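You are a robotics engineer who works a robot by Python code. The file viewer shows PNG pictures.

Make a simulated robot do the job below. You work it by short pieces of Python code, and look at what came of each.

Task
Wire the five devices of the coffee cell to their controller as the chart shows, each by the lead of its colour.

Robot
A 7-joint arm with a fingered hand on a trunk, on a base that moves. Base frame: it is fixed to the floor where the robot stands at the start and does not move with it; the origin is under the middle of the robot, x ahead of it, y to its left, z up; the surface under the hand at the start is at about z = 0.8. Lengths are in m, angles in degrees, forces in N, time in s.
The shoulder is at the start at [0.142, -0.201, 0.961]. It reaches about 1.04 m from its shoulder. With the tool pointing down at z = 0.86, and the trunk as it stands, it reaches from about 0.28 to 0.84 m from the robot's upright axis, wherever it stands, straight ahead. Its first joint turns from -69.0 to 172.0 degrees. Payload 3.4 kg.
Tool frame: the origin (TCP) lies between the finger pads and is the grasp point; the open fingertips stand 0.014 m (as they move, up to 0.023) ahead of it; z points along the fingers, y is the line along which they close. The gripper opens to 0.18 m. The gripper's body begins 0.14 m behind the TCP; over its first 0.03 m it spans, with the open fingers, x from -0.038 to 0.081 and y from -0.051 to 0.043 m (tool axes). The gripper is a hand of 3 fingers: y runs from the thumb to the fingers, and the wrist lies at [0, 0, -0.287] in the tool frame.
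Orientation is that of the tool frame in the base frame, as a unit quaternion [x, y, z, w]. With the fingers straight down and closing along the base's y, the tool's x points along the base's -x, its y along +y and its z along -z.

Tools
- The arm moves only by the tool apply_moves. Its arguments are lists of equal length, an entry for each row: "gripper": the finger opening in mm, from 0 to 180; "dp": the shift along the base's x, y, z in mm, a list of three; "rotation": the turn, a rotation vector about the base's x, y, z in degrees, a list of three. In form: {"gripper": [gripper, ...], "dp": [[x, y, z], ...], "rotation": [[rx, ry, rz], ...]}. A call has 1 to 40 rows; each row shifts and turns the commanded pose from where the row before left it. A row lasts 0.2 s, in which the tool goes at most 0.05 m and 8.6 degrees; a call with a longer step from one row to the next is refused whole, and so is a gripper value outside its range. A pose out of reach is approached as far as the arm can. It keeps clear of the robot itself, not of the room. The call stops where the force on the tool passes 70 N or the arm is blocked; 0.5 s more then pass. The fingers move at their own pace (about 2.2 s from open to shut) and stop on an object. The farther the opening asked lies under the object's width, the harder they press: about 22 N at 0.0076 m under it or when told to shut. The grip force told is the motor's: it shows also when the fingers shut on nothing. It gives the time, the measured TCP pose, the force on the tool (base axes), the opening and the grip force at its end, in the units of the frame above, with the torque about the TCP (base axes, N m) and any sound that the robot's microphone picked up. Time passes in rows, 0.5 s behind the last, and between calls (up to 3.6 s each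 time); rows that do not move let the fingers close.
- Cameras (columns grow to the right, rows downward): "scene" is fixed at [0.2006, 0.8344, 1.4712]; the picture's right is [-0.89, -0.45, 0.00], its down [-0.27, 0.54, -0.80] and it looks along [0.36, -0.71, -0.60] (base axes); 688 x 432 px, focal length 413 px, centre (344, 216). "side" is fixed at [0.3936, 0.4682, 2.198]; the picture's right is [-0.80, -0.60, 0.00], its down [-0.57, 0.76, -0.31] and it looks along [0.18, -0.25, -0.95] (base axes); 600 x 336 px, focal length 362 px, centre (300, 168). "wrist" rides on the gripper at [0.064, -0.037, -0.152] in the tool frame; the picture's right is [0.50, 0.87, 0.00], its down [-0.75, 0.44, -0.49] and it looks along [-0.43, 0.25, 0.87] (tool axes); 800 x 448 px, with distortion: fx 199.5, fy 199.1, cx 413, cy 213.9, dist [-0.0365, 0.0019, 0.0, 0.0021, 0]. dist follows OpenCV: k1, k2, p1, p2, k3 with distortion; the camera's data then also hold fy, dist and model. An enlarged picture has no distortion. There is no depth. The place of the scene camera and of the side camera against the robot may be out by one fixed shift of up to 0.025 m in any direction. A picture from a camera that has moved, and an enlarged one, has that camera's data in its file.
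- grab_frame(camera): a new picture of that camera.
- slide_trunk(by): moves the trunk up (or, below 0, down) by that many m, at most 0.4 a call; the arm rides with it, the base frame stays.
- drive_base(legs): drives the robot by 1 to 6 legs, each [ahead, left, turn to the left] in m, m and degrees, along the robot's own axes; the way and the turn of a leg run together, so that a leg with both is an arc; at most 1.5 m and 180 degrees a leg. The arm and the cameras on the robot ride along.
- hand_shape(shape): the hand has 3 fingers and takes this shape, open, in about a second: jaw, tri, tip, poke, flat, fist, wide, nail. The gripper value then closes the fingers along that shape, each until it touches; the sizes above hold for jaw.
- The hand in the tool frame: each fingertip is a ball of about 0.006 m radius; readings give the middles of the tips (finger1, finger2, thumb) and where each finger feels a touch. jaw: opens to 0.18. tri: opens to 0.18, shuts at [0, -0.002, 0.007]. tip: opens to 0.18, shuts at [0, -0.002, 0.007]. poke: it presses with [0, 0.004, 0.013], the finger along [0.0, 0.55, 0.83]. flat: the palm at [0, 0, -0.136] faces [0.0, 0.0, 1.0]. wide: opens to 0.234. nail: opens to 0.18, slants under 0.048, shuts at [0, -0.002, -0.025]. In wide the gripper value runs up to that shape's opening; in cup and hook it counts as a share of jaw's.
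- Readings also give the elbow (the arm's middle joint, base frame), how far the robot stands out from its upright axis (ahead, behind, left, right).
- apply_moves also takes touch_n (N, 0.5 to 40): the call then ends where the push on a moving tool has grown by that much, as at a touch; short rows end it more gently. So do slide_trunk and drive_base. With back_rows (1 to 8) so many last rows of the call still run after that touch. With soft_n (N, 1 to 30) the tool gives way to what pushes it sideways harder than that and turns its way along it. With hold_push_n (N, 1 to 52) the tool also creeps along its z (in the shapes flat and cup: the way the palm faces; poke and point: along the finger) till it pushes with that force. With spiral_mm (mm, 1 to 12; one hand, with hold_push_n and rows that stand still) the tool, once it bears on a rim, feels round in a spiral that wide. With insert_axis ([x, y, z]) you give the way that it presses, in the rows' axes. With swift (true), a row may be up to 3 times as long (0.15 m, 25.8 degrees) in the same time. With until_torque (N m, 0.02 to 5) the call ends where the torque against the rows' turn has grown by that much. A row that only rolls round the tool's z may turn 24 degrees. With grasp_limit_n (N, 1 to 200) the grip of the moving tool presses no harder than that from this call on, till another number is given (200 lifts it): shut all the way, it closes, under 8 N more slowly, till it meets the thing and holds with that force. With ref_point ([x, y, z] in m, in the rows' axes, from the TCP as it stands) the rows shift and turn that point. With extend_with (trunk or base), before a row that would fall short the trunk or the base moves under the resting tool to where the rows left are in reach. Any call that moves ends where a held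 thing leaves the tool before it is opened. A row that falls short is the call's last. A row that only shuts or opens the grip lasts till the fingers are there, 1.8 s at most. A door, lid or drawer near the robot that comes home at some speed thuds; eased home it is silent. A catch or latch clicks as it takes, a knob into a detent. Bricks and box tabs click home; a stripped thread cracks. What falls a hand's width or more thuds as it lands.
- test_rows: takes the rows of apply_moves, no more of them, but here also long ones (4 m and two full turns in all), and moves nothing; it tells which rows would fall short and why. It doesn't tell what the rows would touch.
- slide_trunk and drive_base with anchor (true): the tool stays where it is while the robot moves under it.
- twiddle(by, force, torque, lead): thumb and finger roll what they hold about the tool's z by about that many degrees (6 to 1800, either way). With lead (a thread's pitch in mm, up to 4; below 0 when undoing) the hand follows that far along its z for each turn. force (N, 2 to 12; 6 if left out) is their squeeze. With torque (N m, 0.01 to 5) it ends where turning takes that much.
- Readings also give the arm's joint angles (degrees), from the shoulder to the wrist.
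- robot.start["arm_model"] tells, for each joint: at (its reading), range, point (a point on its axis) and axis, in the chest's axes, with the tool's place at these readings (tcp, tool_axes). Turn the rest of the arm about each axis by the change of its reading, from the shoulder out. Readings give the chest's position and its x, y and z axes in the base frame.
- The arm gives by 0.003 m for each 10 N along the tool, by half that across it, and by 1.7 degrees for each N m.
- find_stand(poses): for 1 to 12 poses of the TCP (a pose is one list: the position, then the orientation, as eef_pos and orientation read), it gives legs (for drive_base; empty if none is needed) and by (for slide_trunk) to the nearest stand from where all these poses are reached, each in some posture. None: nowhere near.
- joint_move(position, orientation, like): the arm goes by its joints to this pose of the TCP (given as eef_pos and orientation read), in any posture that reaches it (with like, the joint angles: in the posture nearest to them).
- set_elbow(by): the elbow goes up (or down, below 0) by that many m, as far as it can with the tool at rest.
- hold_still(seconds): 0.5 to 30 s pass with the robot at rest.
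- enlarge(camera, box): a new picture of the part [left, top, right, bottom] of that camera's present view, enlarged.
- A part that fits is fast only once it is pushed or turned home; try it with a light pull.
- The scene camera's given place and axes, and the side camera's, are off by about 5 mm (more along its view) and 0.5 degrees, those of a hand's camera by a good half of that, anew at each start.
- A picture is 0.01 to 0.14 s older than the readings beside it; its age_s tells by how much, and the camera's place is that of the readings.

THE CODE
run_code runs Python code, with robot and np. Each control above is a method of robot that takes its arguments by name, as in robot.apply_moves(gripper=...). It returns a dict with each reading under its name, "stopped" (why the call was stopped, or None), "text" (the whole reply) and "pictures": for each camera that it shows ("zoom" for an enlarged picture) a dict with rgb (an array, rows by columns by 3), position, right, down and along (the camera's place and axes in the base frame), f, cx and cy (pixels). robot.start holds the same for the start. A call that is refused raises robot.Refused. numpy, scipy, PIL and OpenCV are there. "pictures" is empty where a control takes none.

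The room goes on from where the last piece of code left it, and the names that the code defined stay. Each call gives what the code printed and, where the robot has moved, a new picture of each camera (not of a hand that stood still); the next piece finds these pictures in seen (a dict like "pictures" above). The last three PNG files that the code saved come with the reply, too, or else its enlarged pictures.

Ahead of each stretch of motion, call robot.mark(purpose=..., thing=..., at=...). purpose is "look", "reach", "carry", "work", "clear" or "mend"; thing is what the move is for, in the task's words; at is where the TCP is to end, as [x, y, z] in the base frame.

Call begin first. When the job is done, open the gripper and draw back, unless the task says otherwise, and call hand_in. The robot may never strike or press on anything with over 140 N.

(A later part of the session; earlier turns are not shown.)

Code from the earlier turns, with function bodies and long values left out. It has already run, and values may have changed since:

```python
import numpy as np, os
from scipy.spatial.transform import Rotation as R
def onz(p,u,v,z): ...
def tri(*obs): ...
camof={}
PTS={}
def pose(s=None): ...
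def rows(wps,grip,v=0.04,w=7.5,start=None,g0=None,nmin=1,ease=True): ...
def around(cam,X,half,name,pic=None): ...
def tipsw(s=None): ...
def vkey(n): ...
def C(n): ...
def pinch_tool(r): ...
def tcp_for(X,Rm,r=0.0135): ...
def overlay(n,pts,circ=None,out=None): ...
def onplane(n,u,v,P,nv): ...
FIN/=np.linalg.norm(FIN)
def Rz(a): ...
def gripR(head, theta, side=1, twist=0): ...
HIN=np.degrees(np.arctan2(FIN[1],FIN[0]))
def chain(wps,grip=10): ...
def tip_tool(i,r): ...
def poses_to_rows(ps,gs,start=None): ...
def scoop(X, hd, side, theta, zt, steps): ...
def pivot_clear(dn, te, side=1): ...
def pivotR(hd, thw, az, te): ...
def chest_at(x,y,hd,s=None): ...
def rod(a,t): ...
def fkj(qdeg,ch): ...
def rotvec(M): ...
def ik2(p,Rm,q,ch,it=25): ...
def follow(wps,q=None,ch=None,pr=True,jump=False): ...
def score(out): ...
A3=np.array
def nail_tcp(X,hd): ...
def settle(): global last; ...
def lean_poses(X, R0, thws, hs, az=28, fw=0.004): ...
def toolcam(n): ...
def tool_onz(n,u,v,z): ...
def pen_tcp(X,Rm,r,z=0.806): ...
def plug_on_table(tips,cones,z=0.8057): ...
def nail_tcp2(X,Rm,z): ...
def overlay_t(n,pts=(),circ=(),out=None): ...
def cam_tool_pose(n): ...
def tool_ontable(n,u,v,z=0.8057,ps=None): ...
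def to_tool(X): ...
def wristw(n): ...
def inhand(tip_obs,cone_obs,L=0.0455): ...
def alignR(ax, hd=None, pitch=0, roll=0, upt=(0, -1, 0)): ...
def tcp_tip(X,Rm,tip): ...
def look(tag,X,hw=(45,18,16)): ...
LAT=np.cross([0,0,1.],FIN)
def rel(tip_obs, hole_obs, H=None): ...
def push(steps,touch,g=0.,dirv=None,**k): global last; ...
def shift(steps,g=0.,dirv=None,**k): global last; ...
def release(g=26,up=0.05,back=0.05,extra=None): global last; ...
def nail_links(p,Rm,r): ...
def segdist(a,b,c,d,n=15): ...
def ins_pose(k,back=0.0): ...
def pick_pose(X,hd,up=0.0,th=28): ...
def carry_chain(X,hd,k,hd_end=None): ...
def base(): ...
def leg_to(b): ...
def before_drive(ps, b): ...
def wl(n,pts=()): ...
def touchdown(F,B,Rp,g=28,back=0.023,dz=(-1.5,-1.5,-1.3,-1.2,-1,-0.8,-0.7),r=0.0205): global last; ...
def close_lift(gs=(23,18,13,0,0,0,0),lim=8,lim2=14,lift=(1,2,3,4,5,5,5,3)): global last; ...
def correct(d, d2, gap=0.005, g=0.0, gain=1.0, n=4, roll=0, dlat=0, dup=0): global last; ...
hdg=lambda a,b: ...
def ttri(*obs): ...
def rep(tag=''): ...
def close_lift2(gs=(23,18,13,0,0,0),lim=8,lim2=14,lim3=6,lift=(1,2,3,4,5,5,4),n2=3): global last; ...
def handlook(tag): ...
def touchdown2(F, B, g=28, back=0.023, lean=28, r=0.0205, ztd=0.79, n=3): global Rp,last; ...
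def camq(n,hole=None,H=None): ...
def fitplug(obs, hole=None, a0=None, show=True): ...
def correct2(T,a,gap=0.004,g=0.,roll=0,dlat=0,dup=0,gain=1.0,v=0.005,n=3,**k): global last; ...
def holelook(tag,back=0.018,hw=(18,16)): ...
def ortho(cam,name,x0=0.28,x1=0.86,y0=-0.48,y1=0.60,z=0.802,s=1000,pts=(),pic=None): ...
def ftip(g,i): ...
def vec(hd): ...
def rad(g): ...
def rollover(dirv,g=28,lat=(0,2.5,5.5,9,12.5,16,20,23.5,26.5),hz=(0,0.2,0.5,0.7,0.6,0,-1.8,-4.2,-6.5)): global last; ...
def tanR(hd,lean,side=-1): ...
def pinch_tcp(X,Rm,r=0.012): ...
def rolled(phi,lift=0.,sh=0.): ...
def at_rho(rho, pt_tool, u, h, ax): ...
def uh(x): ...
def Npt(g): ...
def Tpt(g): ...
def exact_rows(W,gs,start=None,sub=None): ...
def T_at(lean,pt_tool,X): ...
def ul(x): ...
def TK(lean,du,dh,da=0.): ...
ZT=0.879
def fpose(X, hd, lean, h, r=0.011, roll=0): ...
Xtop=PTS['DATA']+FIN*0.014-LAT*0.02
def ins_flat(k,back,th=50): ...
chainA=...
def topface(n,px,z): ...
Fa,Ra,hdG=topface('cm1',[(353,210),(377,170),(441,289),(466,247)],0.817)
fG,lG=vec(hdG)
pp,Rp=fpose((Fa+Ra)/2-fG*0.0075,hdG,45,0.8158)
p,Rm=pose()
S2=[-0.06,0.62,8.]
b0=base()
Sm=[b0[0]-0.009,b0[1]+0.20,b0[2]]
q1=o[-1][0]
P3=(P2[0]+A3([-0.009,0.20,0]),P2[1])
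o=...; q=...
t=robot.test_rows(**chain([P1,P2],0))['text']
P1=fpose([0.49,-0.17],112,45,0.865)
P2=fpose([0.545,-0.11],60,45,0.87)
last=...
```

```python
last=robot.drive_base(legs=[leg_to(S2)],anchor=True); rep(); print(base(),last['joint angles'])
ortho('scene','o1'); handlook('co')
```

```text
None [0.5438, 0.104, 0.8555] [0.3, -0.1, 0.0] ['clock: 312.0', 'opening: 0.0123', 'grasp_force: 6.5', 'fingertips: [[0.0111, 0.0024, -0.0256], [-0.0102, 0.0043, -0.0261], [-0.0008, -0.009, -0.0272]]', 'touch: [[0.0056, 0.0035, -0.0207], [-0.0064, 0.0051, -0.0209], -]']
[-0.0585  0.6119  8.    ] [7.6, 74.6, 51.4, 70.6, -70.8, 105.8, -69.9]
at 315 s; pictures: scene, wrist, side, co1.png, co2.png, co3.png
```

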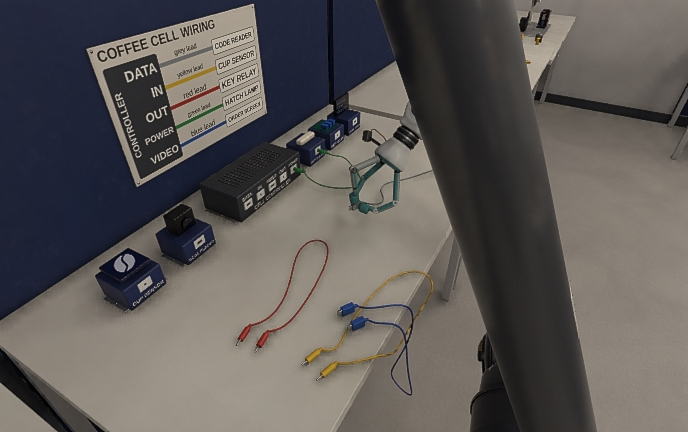

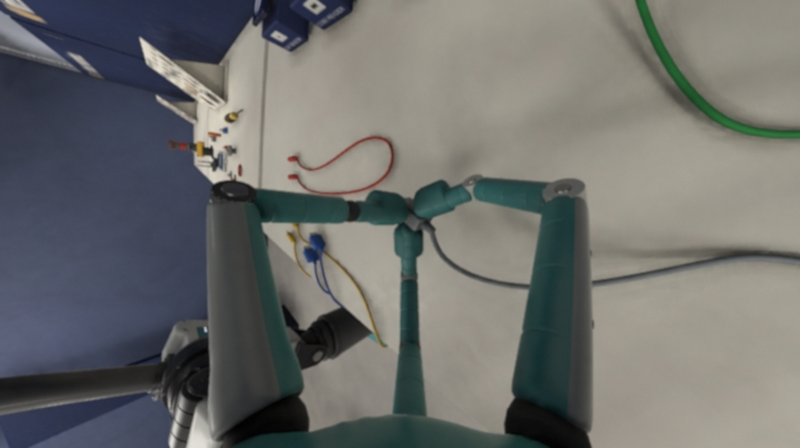

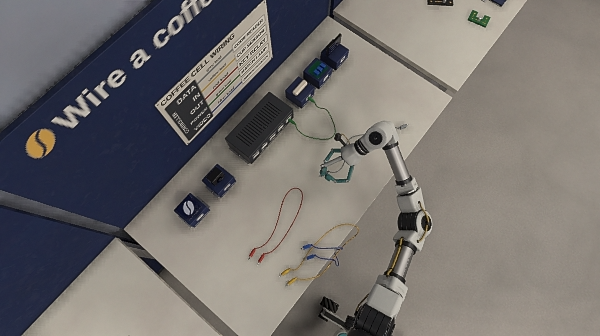

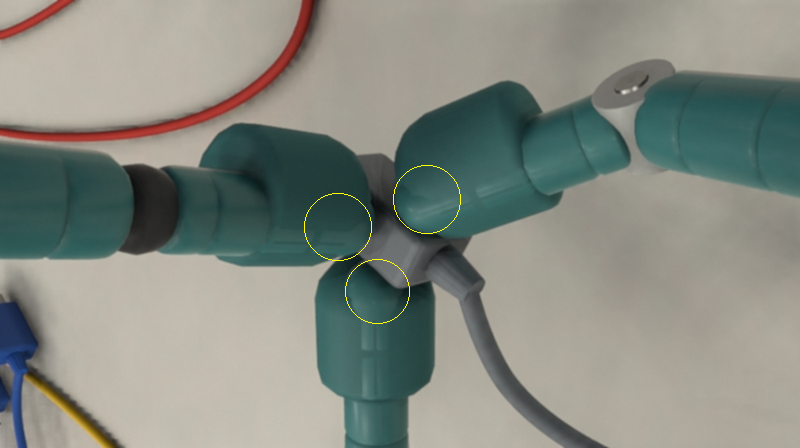

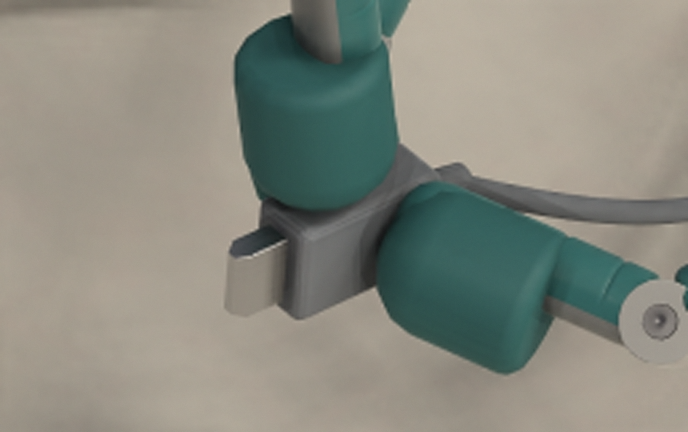

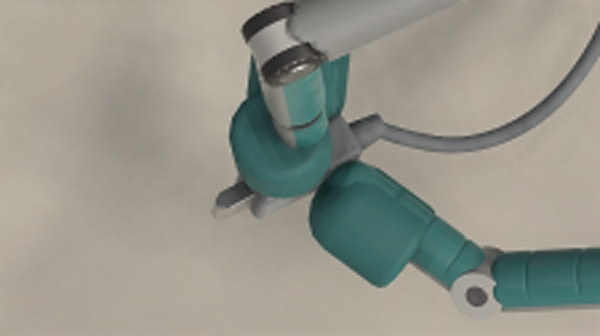

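```python
T,a,tt,at=fitplug([('co2',229,283,0),('co3',217,208,0),('co2',467,176,43.5),('co3',380,124,43.5),('co1',474,291,43.5)])
ttri(('co1',487,350),('co2',550,205),('co3',450,145)); ttri(('co1',474,291),('co2',467,176),('co3',380,124))
ttri(('co2',304,238),('co3',262,203))
EDGE=PTS['DATA']-LAT*0.02+FIN*0.001; EDGE[2]=ZT
tipE,axE=tt.copy(),at.copy()
def top_pose(roll,h,inside=0.0055,lat=0.,tip=None,ax=None,half=0.009):
    # plug on edge, body's rear `inside` the front edge, lower left edge h above the top
    tip=tipE if tip is None else tip; ax=axE if ax is None else ax
    Rr=alignR(ax,HIN,0,-roll); rr=np.radians(roll)
    Xc=EDGE+FIN*(inside+0.0365)+LAT*(lat+half*np.sin(rr)-0.0051*np.cos(rr)+0.0051)+A3([0,0,h+half*np.cos(rr)+0.0051*np.sin(rr)])
    return Xc-Rr@tip,Rr
pa,Ra_=top_pose(0,0.02); pb,Rb_=top_pose(22,0.008)
def ue(x): return (round((x-EDGE)@FIN*1000,1),round((x-EDGE)@LAT*1000,1),round((x[2]-ZT)*1000,1))
for l in nail_links(*top_pose(22,0.002),0.011): print([ue(x) for x in l])
wps=[fpose([0.66,0.135],25,45,0.905),(pa-FIN*0.04+[0,0,0.005],Ra_),(top_pose(8,0.016)[0]+FIN*0.008,top_pose(8,0.016)[1]),(pb,Rb_)]
t=robot.test_rows(**chain(wps,0))['text']; print(t)
if 'every row' in t:
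    last=robot.apply_moves(**rows(wps,0,v=0.022,w=7)); rep()
    wl('cp1'); around('scene',EDGE+FIN*0.005,26,'cp2'); around('side',EDGE+FIN*0.005,24,'cp3')
```

```text
tool tip [ -1.  -12.5   1.4] axis [-0.05  -0.676  0.735] theta 47.3 rms 0.63
in,left,up [-252.1  118.4   24.2] yaw 65.5 pitch -2.2
tool [ -8.   27.2 -36.1] radial 28.3 [2.7, 0.5, 3.2] world [0.5147 0.0691 0.8617]
tool [  1.4  17.5 -31. ] radial 17.6 [0.4, 0.6, 0.8] world [0.528  0.0735 0.8649]
tool [ -7.9 -14.4 -11.2] radial 16.4 [0.1, 0.1] world [0.5382 0.1098 0.8736]
[(np.float64(9.8), np.float64(-2.4), np.float64(20.2)), (np.float64(-11.6), np.float64(-31.3), np.float64(27.5)), (np.float64(-54.2), np.float64(-40.2), np.float64(55.0))]
[(np.float64(10.8), np.float64(14.9), np.float64(12.3)), (np.float64(-7.6), np.float64(41.0), np.float64(-5.7)), (np.float64(-48.0), np.float64(71.5), np.float64(3.7))]
[(np.float64(21.5), np.float64(10.8), np.float64(27.5)), (np.float64(37.1), np.float64(23.9), np.float64(58.0)), (np.float64(20.9), np.float64(45.0), np.float64(102.1))]
every row is in reach
fingertips at the last pose, as now bent (base frame): [[0.814, 0.162, 0.909], [0.815, 0.181, 0.899], [0.822, 0.175, 0.914]]
 None [0.837, 0.1648, 0.8954] [2.4, -0.2, 7.4] ['clock: 321.6', 'opening: 0.0112', 'grasp_force: 7.1', 'fingertips: [[0.0105, 0.0046, -0.0249], [-0.0091, -0.0002, -0.0271], [-0.0008, -0.009, -0.0272]]', 'touch: [[0.0069, 0.0043, -0.0237], [-0.0447, 0.0221, -0.0309], [-0.0026, -0.0068, -0.0219]]']
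at 323 s; pictures: scene, wrist, side, cp1.png, cp2.png, cp3.png
```

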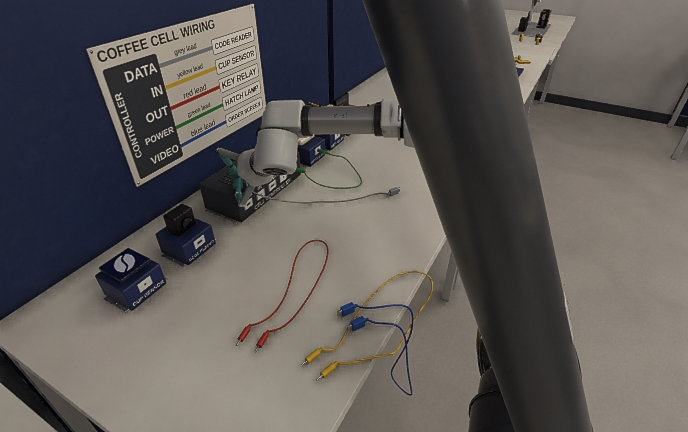

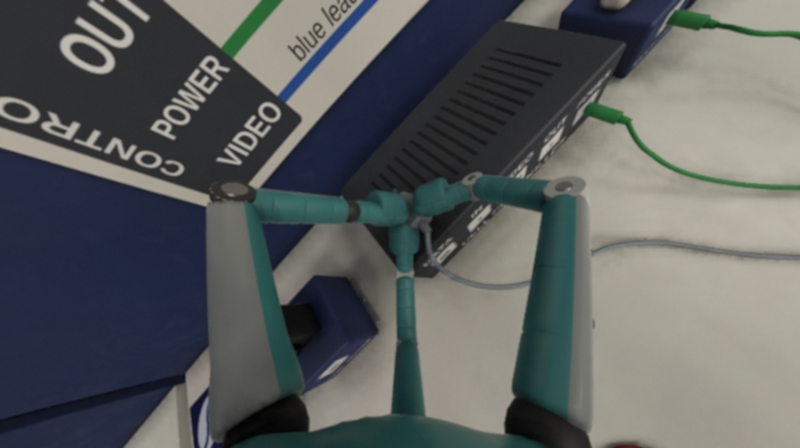

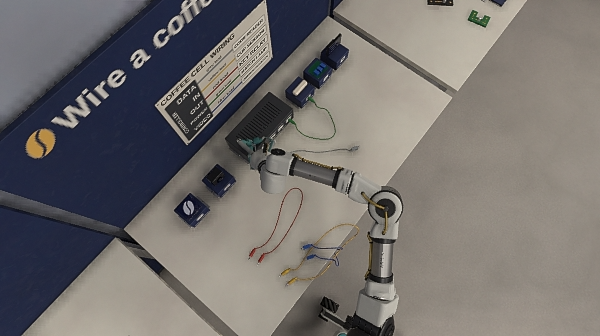

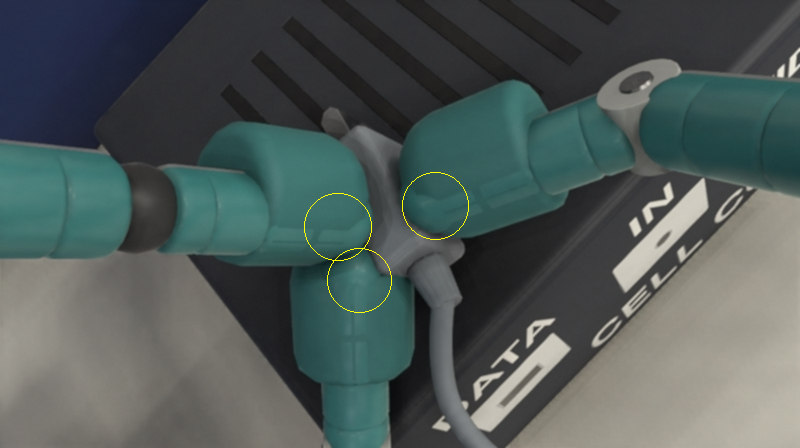

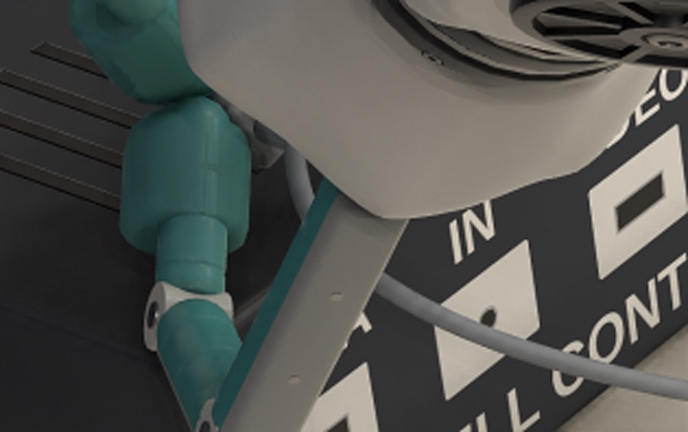

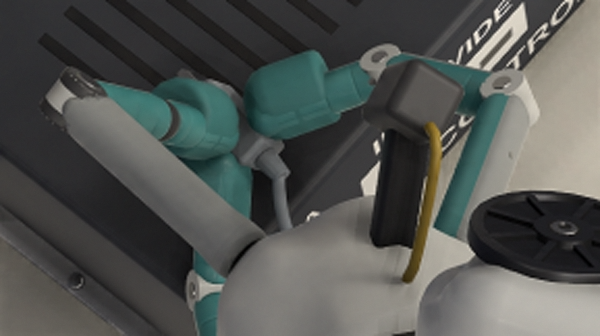

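```python
p,Rm=pose(); print('target',pb,'is',p, R.from_matrix(Rm@Rb_.T).as_rotvec(degrees=True))
print('touch',ue(p+Rm@A3([-0.0447,0.0221,-0.0309])),'tips',[ue(x) for x in tipsw()])
print('cone',ue(ttri(('cp1',447,301),('cp3',281,174))))
print('tip',ue(ttri(('cp1',330,110),('cp3',180,75))))
print('rear',ue(ttri(('cp1',424,262),('cp3',265,153))))
print('cable',ue(ttri(('cp1',443,370),('cp3',282,215))))
print('edge pts',[ue(onz(C('cp3'),u,v,ZT-0.001)) for u,v in [(275,222),(400,105),(500,10)]],[ue(tool_ontable('cp1',u,v,ZT-0.001)) for u,v in [(420,390),(600,215),(760,40)]])
```

```text
target [0.8361 0.1633 0.89  ] is [0.837  0.1648 0.8954] [ 0.3325  0.0237 -0.1568]
touch (np.float64(-2.0), np.float64(45.8), np.float64(1.5)) tips [(np.float64(11.3), np.float64(-1.6), np.float64(32.6)), (np.float64(14.0), np.float64(18.2), np.float64(29.1)), (np.float64(19.5), np.float64(13.1), np.float64(38.6))]
tool [ -4.5  15.7 -27.3] radial 16.3 [0.6, 0.6] world [0.8069 0.1745 0.8993]
cone (np.float64(2.8), np.float64(9.8), np.float64(20.3))
tool [ -0.2 -14.5  12.2] radial 14.5 [3.0, 3.0] world [0.8558 0.1643 0.8979]
tip (np.float64(52.1), np.float64(1.6), np.float64(18.9))
tool [ -3.   10.2 -20.4] radial 10.6 [0.4, 0.4] world [0.8155 0.172  0.8995]
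rear (np.float64(11.5), np.float64(7.7), np.float64(20.5))
tool [-13.2  19.6 -36.2] radial 23.6 [0.5, 0.5] world [0.7987 0.1845 0.8983]
cable (np.float64(-5.8), np.float64(19.4), np.float64(19.3))
edge pts [(np.float64(1.7), np.float64(18.3), np.float64(-1.0)), (np.float64(-2.9), np.float64(-36.3), np.float64(-1.0)), (np.float64(-6.3), np.float64(-81.0), np.float64(-1.0))] [(np.float64(1.6), np.float64(29.0), np.float64(-1.0)), (np.float64(-0.2), np.float64(-23.6), np.float64(-1.0)), (np.float64(1.1), np.float64(-71.9), np.float64(-1.0))]
at 323 s; pictures: none, as the robot has not moved
```

```python
p,Rm=pose(); Cp=EDGE+FIN*0.0115+LAT*0.0077+[0,0,0.0205]
dR=Rz(5)@R.from_rotvec(FIN*np.radians(7)).as_matrix()
pn=Cp-FIN*0.0065+[0,0,0.002]+dR@(p-Cp)
last=robot.apply_moves(**rows([(pn,dR@Rm)],0,v=0.004,w=3,nmin=3)); rep()
last=robot.apply_moves(gripper=[0.]*9,dp=[[0,0,-1.5]]*9,rotation=[[0,0,0]]*9,touch_n=1.5); rep()
print([ue(x) for x in tipsw()])
wl('cq1'); around('scene',EDGE+FIN*0.005,26,'cq2'); around('side',EDGE+FIN*0.005,24,'cq3')
```

```text
stopped in row 5: the held thing left the tool; the commanded pose is now the measured one [0.8331, 0.1639, 0.8918] [0.6, -0.2, -0.5] ['clock: 323.9', 'opening: 0.0128', 'grasp_force: 6.2', 'fingertips: [[0.0114, 0.0043, -0.0268], [-0.0106, 0.0045, -0.0275], [0.0003, -0.0099, -0.0286]]', 'touch: [[0.006, 0.0051, -0.0236], [-0.0062, 0.0041, -0.0249], -]']
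 stopped in row 5: the force on the tool changed by as much as was asked; the commanded pose now lies on the row's line, as far along as the tool got [0.8318, 0.1637, 0.888] [-0.5, -0.1, 1.0] ['clock: 325.6', 'opening: 0.0127', 'grasp_force: 6.4', 'fingertips: [[0.0114, 0.0043, -0.0268], [-0.0109, 0.0027, -0.0263], [0.0003, -0.0099, -0.0286]]', 'touch: [[0.0064, 0.0053, -0.0249], [-0.0095, 0.0045, -0.0253], -]']
[(np.float64(5.3), np.float64(-5.5), np.float64(26.8)), (np.float64(6.8), np.float64(15.7), np.float64(19.8)), (np.float64(13.5), np.float64(9.0), np.float64(33.9))]
at 328 s; pictures: scene, wrist, side, cq1.png, cq2.png, cq3.png
```

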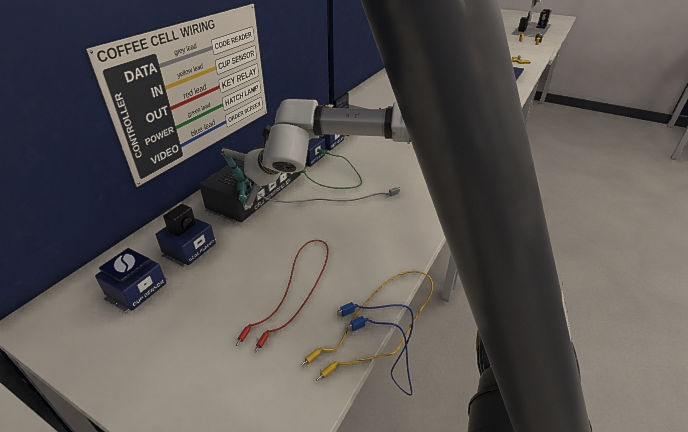

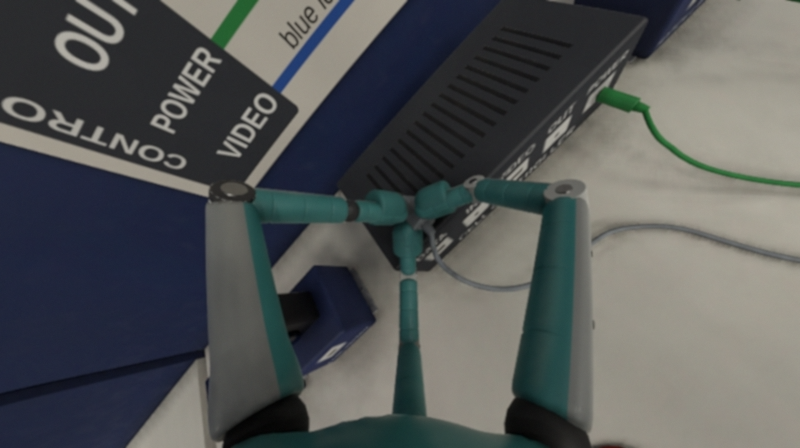

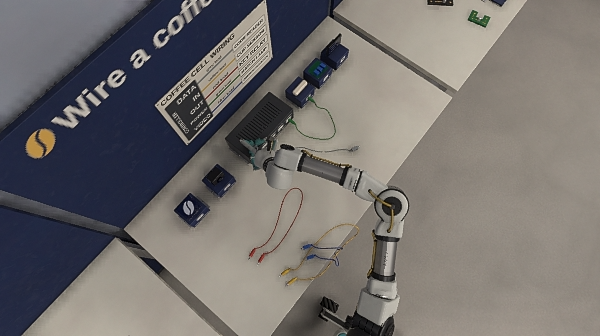

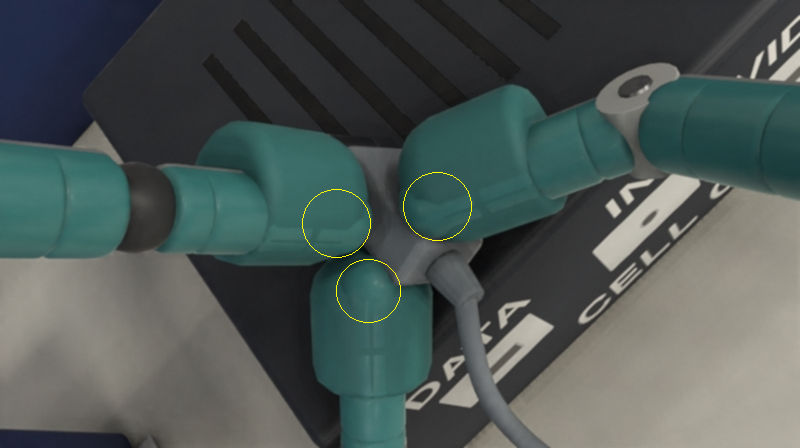

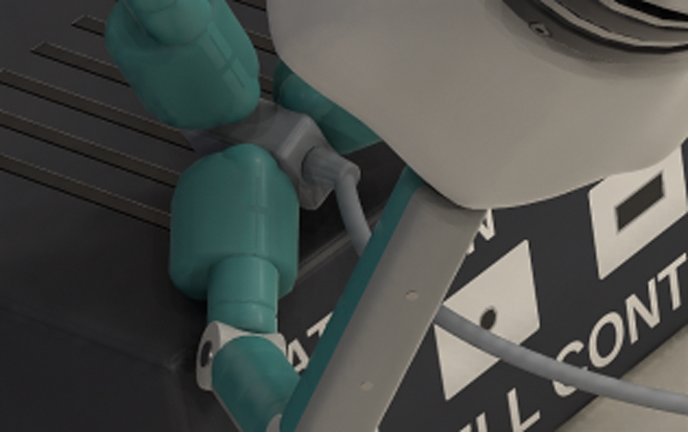

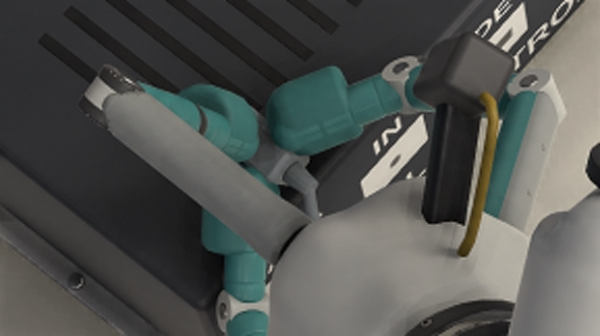

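```python
import inspect
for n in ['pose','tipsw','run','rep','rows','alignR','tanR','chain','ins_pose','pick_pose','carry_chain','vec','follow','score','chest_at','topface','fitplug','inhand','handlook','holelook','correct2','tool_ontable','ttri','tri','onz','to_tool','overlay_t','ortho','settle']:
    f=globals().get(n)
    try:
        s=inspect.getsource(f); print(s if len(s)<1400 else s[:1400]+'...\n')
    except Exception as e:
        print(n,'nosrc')
look('d',EDGE+FIN*0.012+A3([0,0,0.012]),hw=(60,22,18))
```

```text
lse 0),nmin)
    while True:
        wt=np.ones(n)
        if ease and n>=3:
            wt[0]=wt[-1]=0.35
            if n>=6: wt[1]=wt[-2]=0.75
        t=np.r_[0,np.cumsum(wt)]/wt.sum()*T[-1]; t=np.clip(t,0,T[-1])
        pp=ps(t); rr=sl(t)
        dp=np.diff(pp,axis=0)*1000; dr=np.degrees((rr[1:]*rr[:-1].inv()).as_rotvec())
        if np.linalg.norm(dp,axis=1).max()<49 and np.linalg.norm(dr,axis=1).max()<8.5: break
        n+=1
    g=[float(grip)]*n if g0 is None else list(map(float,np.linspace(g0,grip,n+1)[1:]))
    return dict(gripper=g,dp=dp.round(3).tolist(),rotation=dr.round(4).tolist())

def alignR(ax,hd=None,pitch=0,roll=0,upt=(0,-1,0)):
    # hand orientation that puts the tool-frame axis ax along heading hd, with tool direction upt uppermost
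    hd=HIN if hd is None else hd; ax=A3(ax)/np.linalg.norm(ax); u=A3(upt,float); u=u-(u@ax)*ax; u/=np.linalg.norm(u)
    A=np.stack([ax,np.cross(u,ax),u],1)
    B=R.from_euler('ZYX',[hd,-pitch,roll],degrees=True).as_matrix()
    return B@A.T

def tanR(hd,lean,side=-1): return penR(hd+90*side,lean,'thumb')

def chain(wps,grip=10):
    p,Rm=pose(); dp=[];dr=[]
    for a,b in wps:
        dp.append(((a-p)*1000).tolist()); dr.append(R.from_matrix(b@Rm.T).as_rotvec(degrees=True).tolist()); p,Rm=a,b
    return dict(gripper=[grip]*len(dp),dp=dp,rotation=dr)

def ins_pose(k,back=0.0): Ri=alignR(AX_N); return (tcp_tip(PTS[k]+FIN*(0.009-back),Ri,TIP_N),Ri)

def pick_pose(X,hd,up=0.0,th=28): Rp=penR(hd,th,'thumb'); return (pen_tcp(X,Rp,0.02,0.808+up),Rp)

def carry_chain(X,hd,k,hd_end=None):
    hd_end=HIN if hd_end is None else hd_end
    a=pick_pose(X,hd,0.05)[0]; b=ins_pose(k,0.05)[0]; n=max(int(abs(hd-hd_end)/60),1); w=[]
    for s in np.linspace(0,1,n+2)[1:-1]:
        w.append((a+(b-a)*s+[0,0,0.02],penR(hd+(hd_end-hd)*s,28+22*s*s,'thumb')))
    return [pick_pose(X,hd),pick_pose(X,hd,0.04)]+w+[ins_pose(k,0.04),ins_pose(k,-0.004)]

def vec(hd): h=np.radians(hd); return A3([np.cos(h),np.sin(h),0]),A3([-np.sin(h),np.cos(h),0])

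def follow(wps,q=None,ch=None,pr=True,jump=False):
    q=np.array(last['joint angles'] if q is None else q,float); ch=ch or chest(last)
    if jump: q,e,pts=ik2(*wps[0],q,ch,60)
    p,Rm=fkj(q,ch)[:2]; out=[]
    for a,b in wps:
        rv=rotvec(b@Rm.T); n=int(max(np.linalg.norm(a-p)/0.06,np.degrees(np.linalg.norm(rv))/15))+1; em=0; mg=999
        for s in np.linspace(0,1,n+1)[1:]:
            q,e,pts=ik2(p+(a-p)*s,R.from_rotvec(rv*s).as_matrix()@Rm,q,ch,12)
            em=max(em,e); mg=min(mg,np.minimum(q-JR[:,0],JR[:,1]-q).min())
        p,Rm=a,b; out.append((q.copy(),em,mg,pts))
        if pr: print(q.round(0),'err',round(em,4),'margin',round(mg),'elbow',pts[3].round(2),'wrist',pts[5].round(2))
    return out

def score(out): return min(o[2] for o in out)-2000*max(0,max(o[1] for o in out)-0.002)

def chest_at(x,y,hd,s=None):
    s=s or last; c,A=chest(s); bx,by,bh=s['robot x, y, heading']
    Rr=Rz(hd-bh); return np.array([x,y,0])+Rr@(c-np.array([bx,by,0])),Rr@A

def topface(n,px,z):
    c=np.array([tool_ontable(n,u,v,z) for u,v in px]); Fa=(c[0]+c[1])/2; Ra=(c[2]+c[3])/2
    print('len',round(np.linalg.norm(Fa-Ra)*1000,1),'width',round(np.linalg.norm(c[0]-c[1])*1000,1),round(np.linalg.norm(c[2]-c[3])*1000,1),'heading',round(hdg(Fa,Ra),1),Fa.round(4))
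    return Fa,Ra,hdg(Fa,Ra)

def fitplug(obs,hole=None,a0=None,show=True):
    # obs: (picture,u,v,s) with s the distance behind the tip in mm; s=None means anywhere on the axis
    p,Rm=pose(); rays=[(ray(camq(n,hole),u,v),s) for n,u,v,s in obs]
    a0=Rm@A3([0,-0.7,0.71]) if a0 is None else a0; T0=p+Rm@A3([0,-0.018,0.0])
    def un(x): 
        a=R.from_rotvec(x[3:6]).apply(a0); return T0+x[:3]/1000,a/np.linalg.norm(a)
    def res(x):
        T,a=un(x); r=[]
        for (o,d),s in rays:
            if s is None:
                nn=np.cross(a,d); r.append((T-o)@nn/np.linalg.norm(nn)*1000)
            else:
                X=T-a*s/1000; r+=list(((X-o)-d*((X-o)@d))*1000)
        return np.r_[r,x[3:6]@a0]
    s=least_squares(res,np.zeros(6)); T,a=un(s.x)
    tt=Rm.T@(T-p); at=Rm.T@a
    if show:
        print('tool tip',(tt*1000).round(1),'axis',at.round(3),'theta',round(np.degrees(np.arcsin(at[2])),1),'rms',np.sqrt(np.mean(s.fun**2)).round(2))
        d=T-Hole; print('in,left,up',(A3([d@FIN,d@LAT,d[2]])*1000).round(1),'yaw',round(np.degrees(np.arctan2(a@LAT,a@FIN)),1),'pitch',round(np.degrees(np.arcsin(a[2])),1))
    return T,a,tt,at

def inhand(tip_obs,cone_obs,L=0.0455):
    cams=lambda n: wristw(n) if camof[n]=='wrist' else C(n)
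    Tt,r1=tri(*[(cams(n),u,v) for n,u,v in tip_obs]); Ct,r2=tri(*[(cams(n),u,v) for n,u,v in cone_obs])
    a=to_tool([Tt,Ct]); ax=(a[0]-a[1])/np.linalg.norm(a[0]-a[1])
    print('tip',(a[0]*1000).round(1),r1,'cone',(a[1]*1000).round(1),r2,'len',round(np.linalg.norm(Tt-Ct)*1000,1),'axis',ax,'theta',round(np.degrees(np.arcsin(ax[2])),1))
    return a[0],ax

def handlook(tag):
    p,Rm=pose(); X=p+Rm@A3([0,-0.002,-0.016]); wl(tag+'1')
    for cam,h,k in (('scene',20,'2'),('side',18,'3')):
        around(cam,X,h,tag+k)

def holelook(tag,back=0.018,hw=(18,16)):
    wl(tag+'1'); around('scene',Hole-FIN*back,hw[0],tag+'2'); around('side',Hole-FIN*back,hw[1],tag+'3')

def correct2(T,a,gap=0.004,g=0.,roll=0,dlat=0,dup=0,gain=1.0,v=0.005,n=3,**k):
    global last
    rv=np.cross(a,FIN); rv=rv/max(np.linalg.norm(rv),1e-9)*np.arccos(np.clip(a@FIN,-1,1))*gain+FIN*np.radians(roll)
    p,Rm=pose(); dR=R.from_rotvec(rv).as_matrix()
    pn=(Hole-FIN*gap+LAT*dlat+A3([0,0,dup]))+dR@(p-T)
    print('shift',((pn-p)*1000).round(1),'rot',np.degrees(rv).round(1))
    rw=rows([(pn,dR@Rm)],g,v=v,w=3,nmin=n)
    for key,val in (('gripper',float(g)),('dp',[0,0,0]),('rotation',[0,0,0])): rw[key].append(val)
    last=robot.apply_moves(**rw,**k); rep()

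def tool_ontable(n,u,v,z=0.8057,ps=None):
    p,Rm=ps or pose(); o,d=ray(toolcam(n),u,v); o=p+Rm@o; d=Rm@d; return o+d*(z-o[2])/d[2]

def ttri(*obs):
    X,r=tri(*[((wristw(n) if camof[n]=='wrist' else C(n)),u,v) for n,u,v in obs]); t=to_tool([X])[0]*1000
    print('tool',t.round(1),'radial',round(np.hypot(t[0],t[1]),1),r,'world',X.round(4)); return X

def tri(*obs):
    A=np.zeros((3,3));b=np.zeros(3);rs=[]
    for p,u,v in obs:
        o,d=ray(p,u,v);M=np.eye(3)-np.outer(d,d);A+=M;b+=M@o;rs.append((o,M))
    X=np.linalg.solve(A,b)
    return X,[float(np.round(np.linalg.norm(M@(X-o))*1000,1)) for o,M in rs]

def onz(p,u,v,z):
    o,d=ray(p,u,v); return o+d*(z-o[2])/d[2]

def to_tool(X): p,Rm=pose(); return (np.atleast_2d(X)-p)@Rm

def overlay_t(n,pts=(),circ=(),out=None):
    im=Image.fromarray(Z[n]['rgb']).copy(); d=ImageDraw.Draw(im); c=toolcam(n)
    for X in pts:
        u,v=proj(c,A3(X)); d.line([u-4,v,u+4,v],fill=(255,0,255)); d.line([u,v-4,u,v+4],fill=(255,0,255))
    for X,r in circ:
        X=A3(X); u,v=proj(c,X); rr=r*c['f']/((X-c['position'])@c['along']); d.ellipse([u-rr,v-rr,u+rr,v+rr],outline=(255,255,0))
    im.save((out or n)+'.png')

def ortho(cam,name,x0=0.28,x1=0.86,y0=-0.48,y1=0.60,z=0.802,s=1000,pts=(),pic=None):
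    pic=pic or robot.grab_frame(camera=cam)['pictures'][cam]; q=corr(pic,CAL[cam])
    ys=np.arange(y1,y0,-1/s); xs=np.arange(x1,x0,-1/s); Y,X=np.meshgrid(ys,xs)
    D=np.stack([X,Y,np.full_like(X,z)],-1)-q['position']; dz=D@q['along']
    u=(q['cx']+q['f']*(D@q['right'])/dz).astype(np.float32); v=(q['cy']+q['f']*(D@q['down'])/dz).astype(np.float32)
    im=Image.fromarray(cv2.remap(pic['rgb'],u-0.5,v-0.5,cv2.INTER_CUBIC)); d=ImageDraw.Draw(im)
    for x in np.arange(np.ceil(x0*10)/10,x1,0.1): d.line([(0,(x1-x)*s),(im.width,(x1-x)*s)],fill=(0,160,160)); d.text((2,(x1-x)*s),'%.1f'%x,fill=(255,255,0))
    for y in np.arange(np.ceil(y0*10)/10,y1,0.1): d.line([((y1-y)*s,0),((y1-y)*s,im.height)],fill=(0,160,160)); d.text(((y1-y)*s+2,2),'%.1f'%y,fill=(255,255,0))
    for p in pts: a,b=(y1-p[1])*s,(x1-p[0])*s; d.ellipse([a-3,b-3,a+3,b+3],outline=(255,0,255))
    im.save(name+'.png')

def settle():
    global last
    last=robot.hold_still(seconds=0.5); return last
at 331 s; pictures: d1.png, d2.png, d3.png
```

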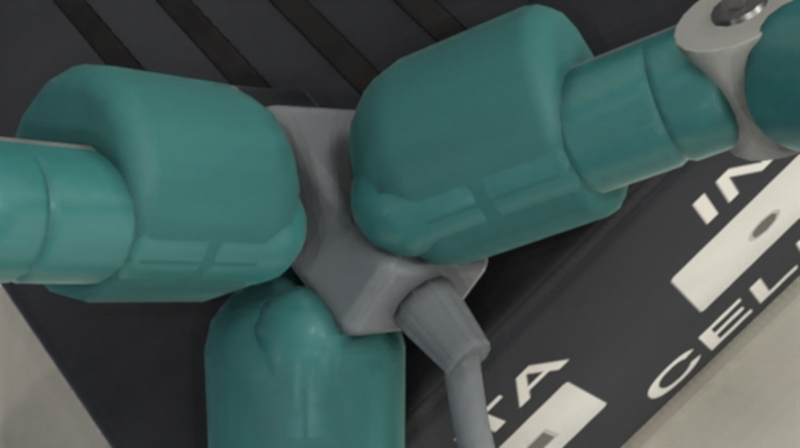

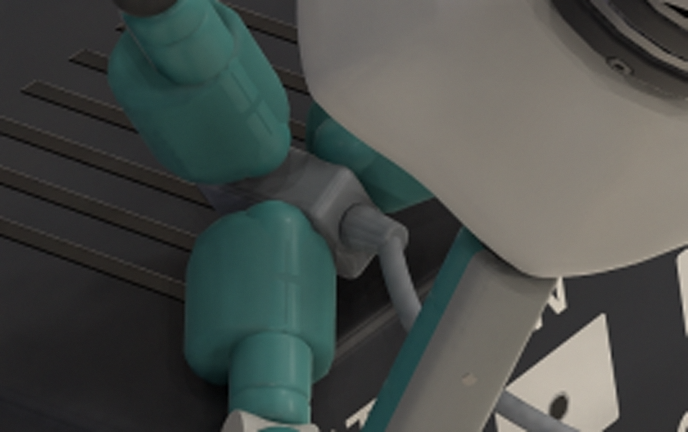

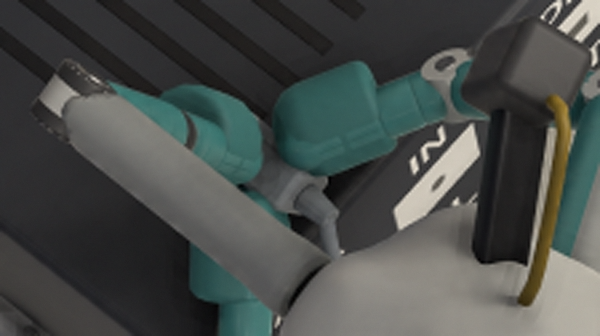

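```python
p0,R0=pose()
f1w=p0+R0@A3(last['fingertips'][0])
gs=[17,21,25,29,33,37,37,37]
lat=[0.5,2,4,6.5,9,11.5,13,13.5]; dz=[-1.5,-3,-3.5,-3.5,-3.5,-3.5,-3.5,-3.5]; un=[5,9,12,14,15.5,17,18,18]
W=[]
for g,l,z,u in zip(gs,lat,dz,un):
    Rr=R.from_rotvec(FIN*np.radians(u)).as_matrix()@R0
    t=ftip(g,0)+A3([0.0003,-0.001,-0.001])
    W.append((f1w+LAT*l/1000+A3([0,0,z/1000])-Rr@t,Rr))
    L=nail_links(W[-1][0],Rr,rad(g))
    print(g,[ue(L[i,0]) for i in range(3)],'joints',ue(L[0,1]),ue(L[1,1]))
rw=exact_rows(W,gs); print(np.round(rw['dp'],1))
L=nail_links(p0,R0,rad(12.7)); print('now',[ue(L[i,0]) for i in range(3)],'joints',ue(L[0,1]),ue(L[1,1]))
```

```text
17 [(np.float64(5.1), np.float64(-5.0), np.float64(24.1)), (np.float64(5.2), np.float64(19.6), np.float64(17.3)), (np.float64(20.0), np.float64(11.6), np.float64(36.6))] joints (np.float64(-14.9), np.float64(-35.7), np.float64(26.7)) (np.float64(-14.7), np.float64(47.4), np.float64(3.9))
21 [(np.float64(5.1), np.float64(-3.4), np.float64(22.6)), (np.float64(5.2), np.float64(25.4), np.float64(16.8)), (np.float64(22.2), np.float64(14.7), np.float64(38.2))] joints (np.float64(-14.9), np.float64(-34.2), np.float64(23.1)) (np.float64(-14.7), np.float64(54.0), np.float64(5.3))
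25 [(np.float64(5.1), np.float64(-1.3), np.float64(22.1)), (np.float64(5.2), np.float64(31.5), np.float64(17.3)), (np.float64(24.4), np.float64(18.1), np.float64(40.8))] joints (np.float64(-14.9), np.float64(-32.1), np.float64(21.0)) (np.float64(-14.6), np.float64(60.7), np.float64(7.3))
29 [(np.float64(5.1), np.float64(1.2), np.float64(22.1)), (np.float64(5.2), np.float64(37.8), np.float64(18.0)), (np.float64(26.5), np.float64(22.1), np.float64(43.6))] joints (np.float64(-14.9), np.float64(-29.5), np.float64(19.9)) (np.float64(-14.6), np.float64(67.3), np.float64(9.1))
33 [(np.float64(5.1), np.float64(3.7), np.float64(22.1)), (np.float64(5.2), np.float64(43.5), np.float64(18.7)), (np.float64(28.3), np.float64(25.7), np.float64(46.0))] joints (np.float64(-14.9), np.float64(-26.9), np.float64(19.1)) (np.float64(-14.6), np.float64(73.3), np.float64(10.5))
37 [(np.float64(5.1), np.float64(6.3), np.float64(22.1)), (np.float64(5.2), np.float64(49.2), np.float64(19.6)), (np.float64(30.1), np.float64(29.3), np.float64(48.5))] joints (np.float64(-14.9), np.float64(-24.3), np.float64(18.3)) (np.float64(-14.6), np.float64(79.2), np.float64(12.2))
37 [(np.float64(5.1), np.float64(7.8), np.float64(22.1)), (np.float64(5.2), np.float64(50.8), np.float64(20.3)), (np.float64(30.1), np.float64(30.4), np.float64(48.9))] joints (np.float64(-14.9), np.float64(-22.7), np.float64(17.8)) (np.float64(-14.6), np.float64(80.9), np.float64(13.5))
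37 [(np.float64(5.1), np.float64(8.3), np.float64(22.1)), (np.float64(5.2), np.float64(51.3), np.float64(20.3)), (np.float64(30.1), np.float64(30.9), np.float64(48.9))] joints (np.float64(-14.9), np.float64(-22.2), np.float64(17.8)) (np.float64(-14.6), np.float64(81.4), np.float64(13.5))
[[ 0.7  4.2  0.9]
 [ 0.9  4.5 -0.4]
 [ 0.9  4.7  0.7]
 [ 0.9  4.8  1.1]
 [ 0.8  4.4  1. ]
 [ 0.8  4.3  1.1]
 [ 0.1  1.7  0.4]
 [ 0.   0.5  0. ]]
now [(np.float64(5.4), np.float64(-5.8), np.float64(24.1)), (np.float64(5.4), np.float64(14.4), np.float64(16.6)), (np.float64(17.9), np.float64(9.1), np.float64(33.3))] joints (np.float64(-14.6), np.float64(-36.1), np.float64(29.4)) (np.float64(-14.4), np.float64(40.8), np.float64(0.8))
at 331 s; pictures: none, as the robot has not moved
```

```python
robot.mark(purpose="carry",thing="grey lead's plug, laid flat on the controller's top for a new grip",at=[float(x) for x in W[-1][0]])
last=robot.apply_moves(**rw,touch_n=4); rep('laid')
```

```text
laid None [0.8365, 0.1931, 0.8925] [0.7, 0.5, 0.2] ['clock: 333.3', 'opening: 0.0363', 'grasp_force: 0.1', 'fingertips: [[0.0221, 0.0125, -0.0253], [-0.0218, 0.0131, -0.0235], [0.0003, -0.0254, -0.0239]]']
at 333 s; pictures: scene, wrist, side
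```

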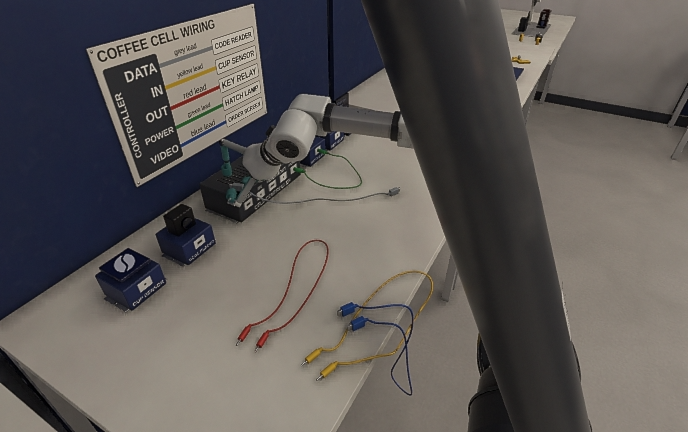

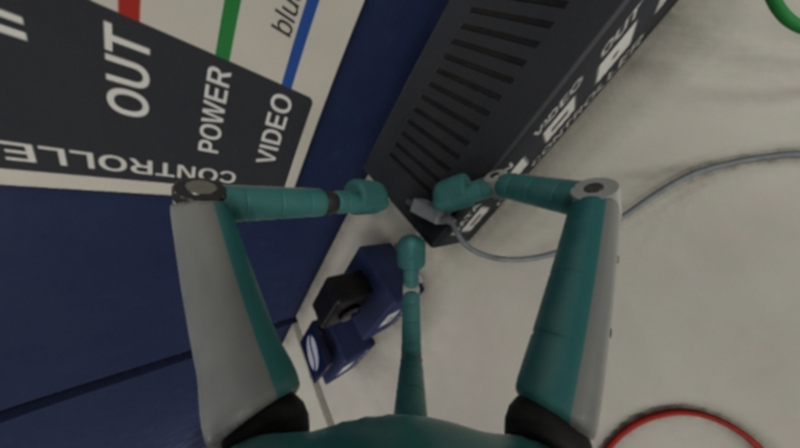

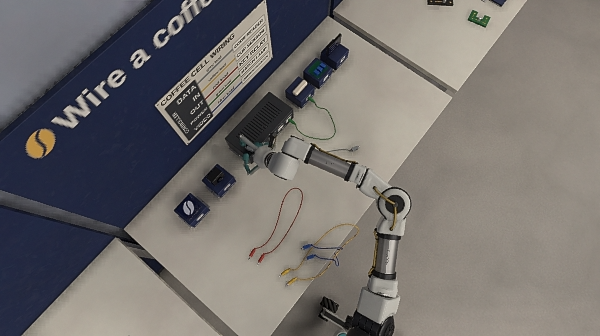

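```python
look('d',EDGE+FIN*0.012+LAT*0.018+A3([0,0,0.008]),hw=(70,26,22))
```

```text
at 333 s; pictures: d1.png, d2.png, d3.png
```

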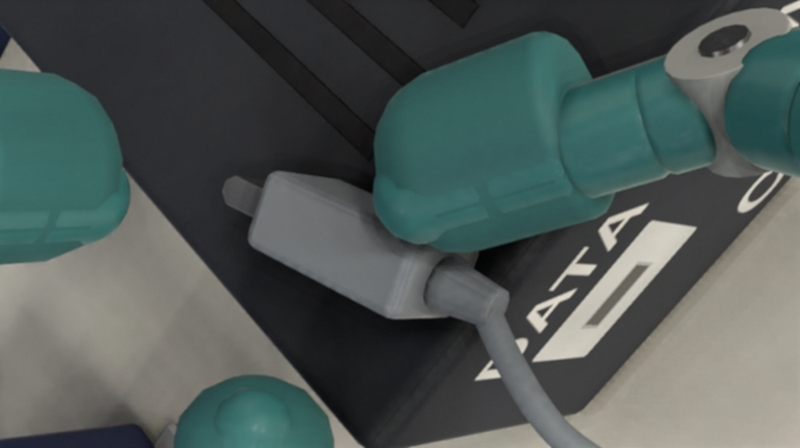

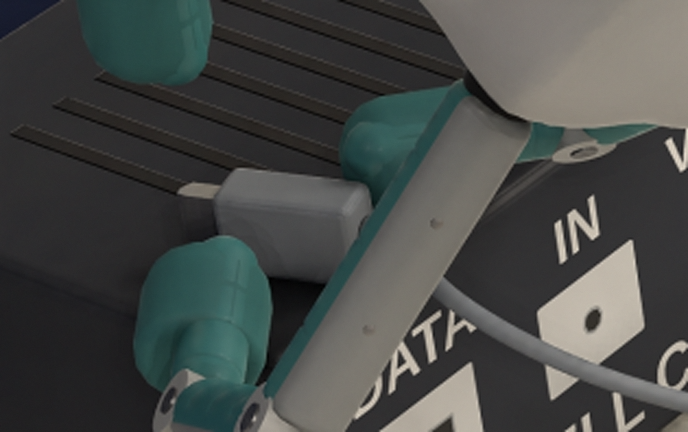

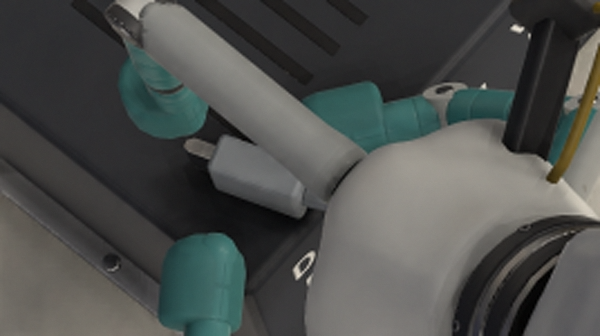

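```python
def cams(n): return wristw(n) if camof[n]=='wrist' else C(n)
def T3(*o):
    X,r=tri(*[(cams(n),u,v) for n,u,v in o]); print([float(x) for x in ue(X)],r); return X
FRt=T3(('d1',272,173),('d2',235,170),('d3',225,138))
FLt=T3(('d1',248,243),('d2',218,200),('d3',208,163))
RRt=T3(('d1',412,250),('d2',365,182),('d3',303,183))
RLt=T3(('d1',388,316),('d2',345,215),('d3',290,205))
tg=T3(('d1',226,192),('d2',181,191),('d3',186,146))
print([[float(x) for x in ue(t)] for t in tipsw()])
print(EDGE,ZT,FIN,LAT)
```

```text
[32.1, 25.0, 14.8] [1.3, 1.5, 1.0]
[29.0, 34.6, 15.1] [1.4, 0.5, 1.1]
[5.3, 19.0, 16.1] [2.6, 2.2, 3.3]
[3.2, 27.6, 15.0] [1.8, 1.5, 1.9]
[39.3, 33.5, 12.5] [1.4, 1.2, 0.8]
[[4.3, 8.0, 22.0], [5.5, 51.8, 18.4], [30.7, 30.8, 48.3]]
[0.8037 0.1648 0.879 ] 0.879 [ 0.9992 -0.0412  0.    ] [ 0.0412  0.9992 -0.    ]
at 333 s; pictures: none, as the robot has not moved
```

```python
def EU(i,l,u): return EDGE+FIN*i/1000+LAT*l/1000+A3([0,0,u/1000])
def uf(x): return [float(v) for v in ue(x)]
print('left corner',uf(tool_ontable('d1',362,446,ZT-0.0025)),uf(tool_ontable('d1',130,168,ZT-0.0025)))
Xp=EU(10.5,24.8,12.8); hdp=HIN+12
pg,Rg=fpose(Xp,hdp,38,Xp[2],r=0.0115)
L=nail_links(pg,Rg,rad(28)); print([uf(L[i,0]) for i in range(3)],uf(L[0,1]),uf(L[1,1]))
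p0,R0=pose()
mid=(p0+pg)/2-LAT*0.002+A3([0,0,0.002])
rw=rows([(pg,Rg)],30,v=0.004,w=4,g0=37); print(len(rw['dp']),rw['gripper'])
rw['gripper']=[37.,37.,33.,33.]+[29.]*(len(rw['dp'])-4)
print(robot.test_rows(**rw)['text'][:300])
robot.mark(purpose="mend",thing="grey lead's plug, which stood up on edge again",at=[float(x) for x in pg])
last=robot.apply_moves(**rw,touch_n=3); rep('at plug')
print([uf(t) for t in tipsw()])
wl('e1')
```

```text
left corner [0.0, 51.9, -2.5] [70.1, 51.1, -2.5]
[[10.7, 6.4, 9.9], [3.2, 41.7, 9.9], [31.0, 29.1, 29.1]] [-3.2, -27.5, 7.8] [-23.2, 67.0, 7.8]
7 [36.0, 35.0, 34.0, 33.0, 32.0, 31.0, 30.0]
every row is in reach
fingertips at the last pose, as now bent (base frame): [[0.814, 0.167, 0.888], [0.807, 0.21, 0.887], [0.841, 0.194, 0.911]]
at plug None [0.8344, 0.1923, 0.875] [-0.4, -0.5, 0.0] ['clock: 335.6', 'opening: 0.029', 'grasp_force: 0.0', 'fingertips: [[0.0182, 0.0101, -0.0246], [-0.0181, 0.0095, -0.0247], [-0.0006, -0.022, -0.0254]]']
[[10.8, 6.2, 9.3], [3.6, 41.8, 9.6], [31.2, 29.8, 29.6]]
at 336 s; pictures: scene, wrist, side, e1.png
```

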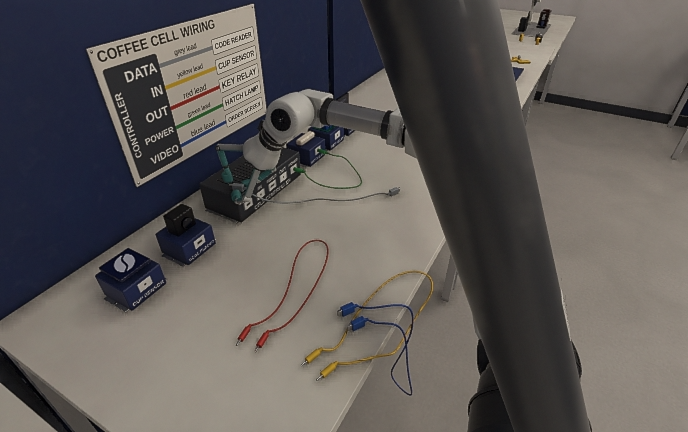

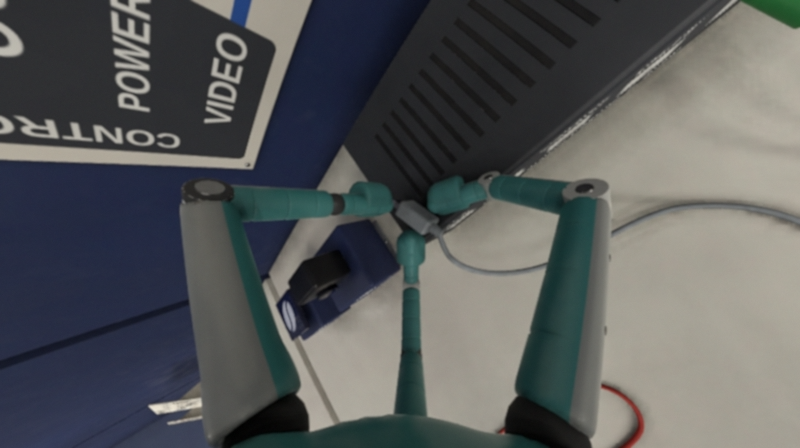

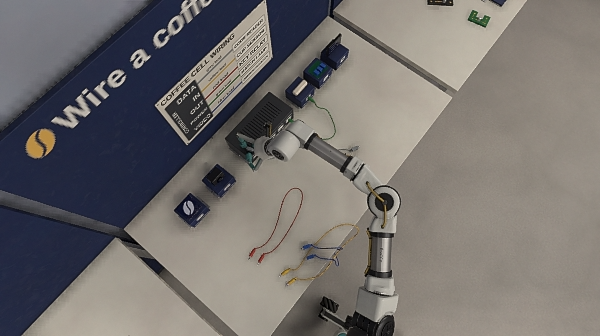

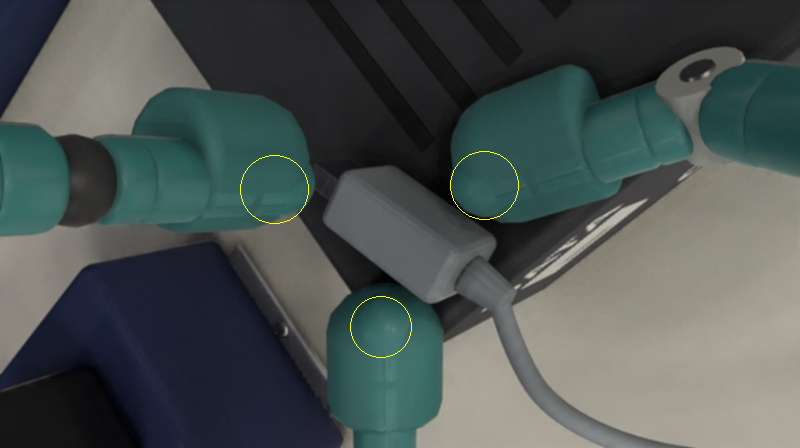

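```python
look('d',EU(14,26,6),hw=(45,22,18))
```

```text
at 336 s; pictures: d1.png, d2.png, d3.png
```

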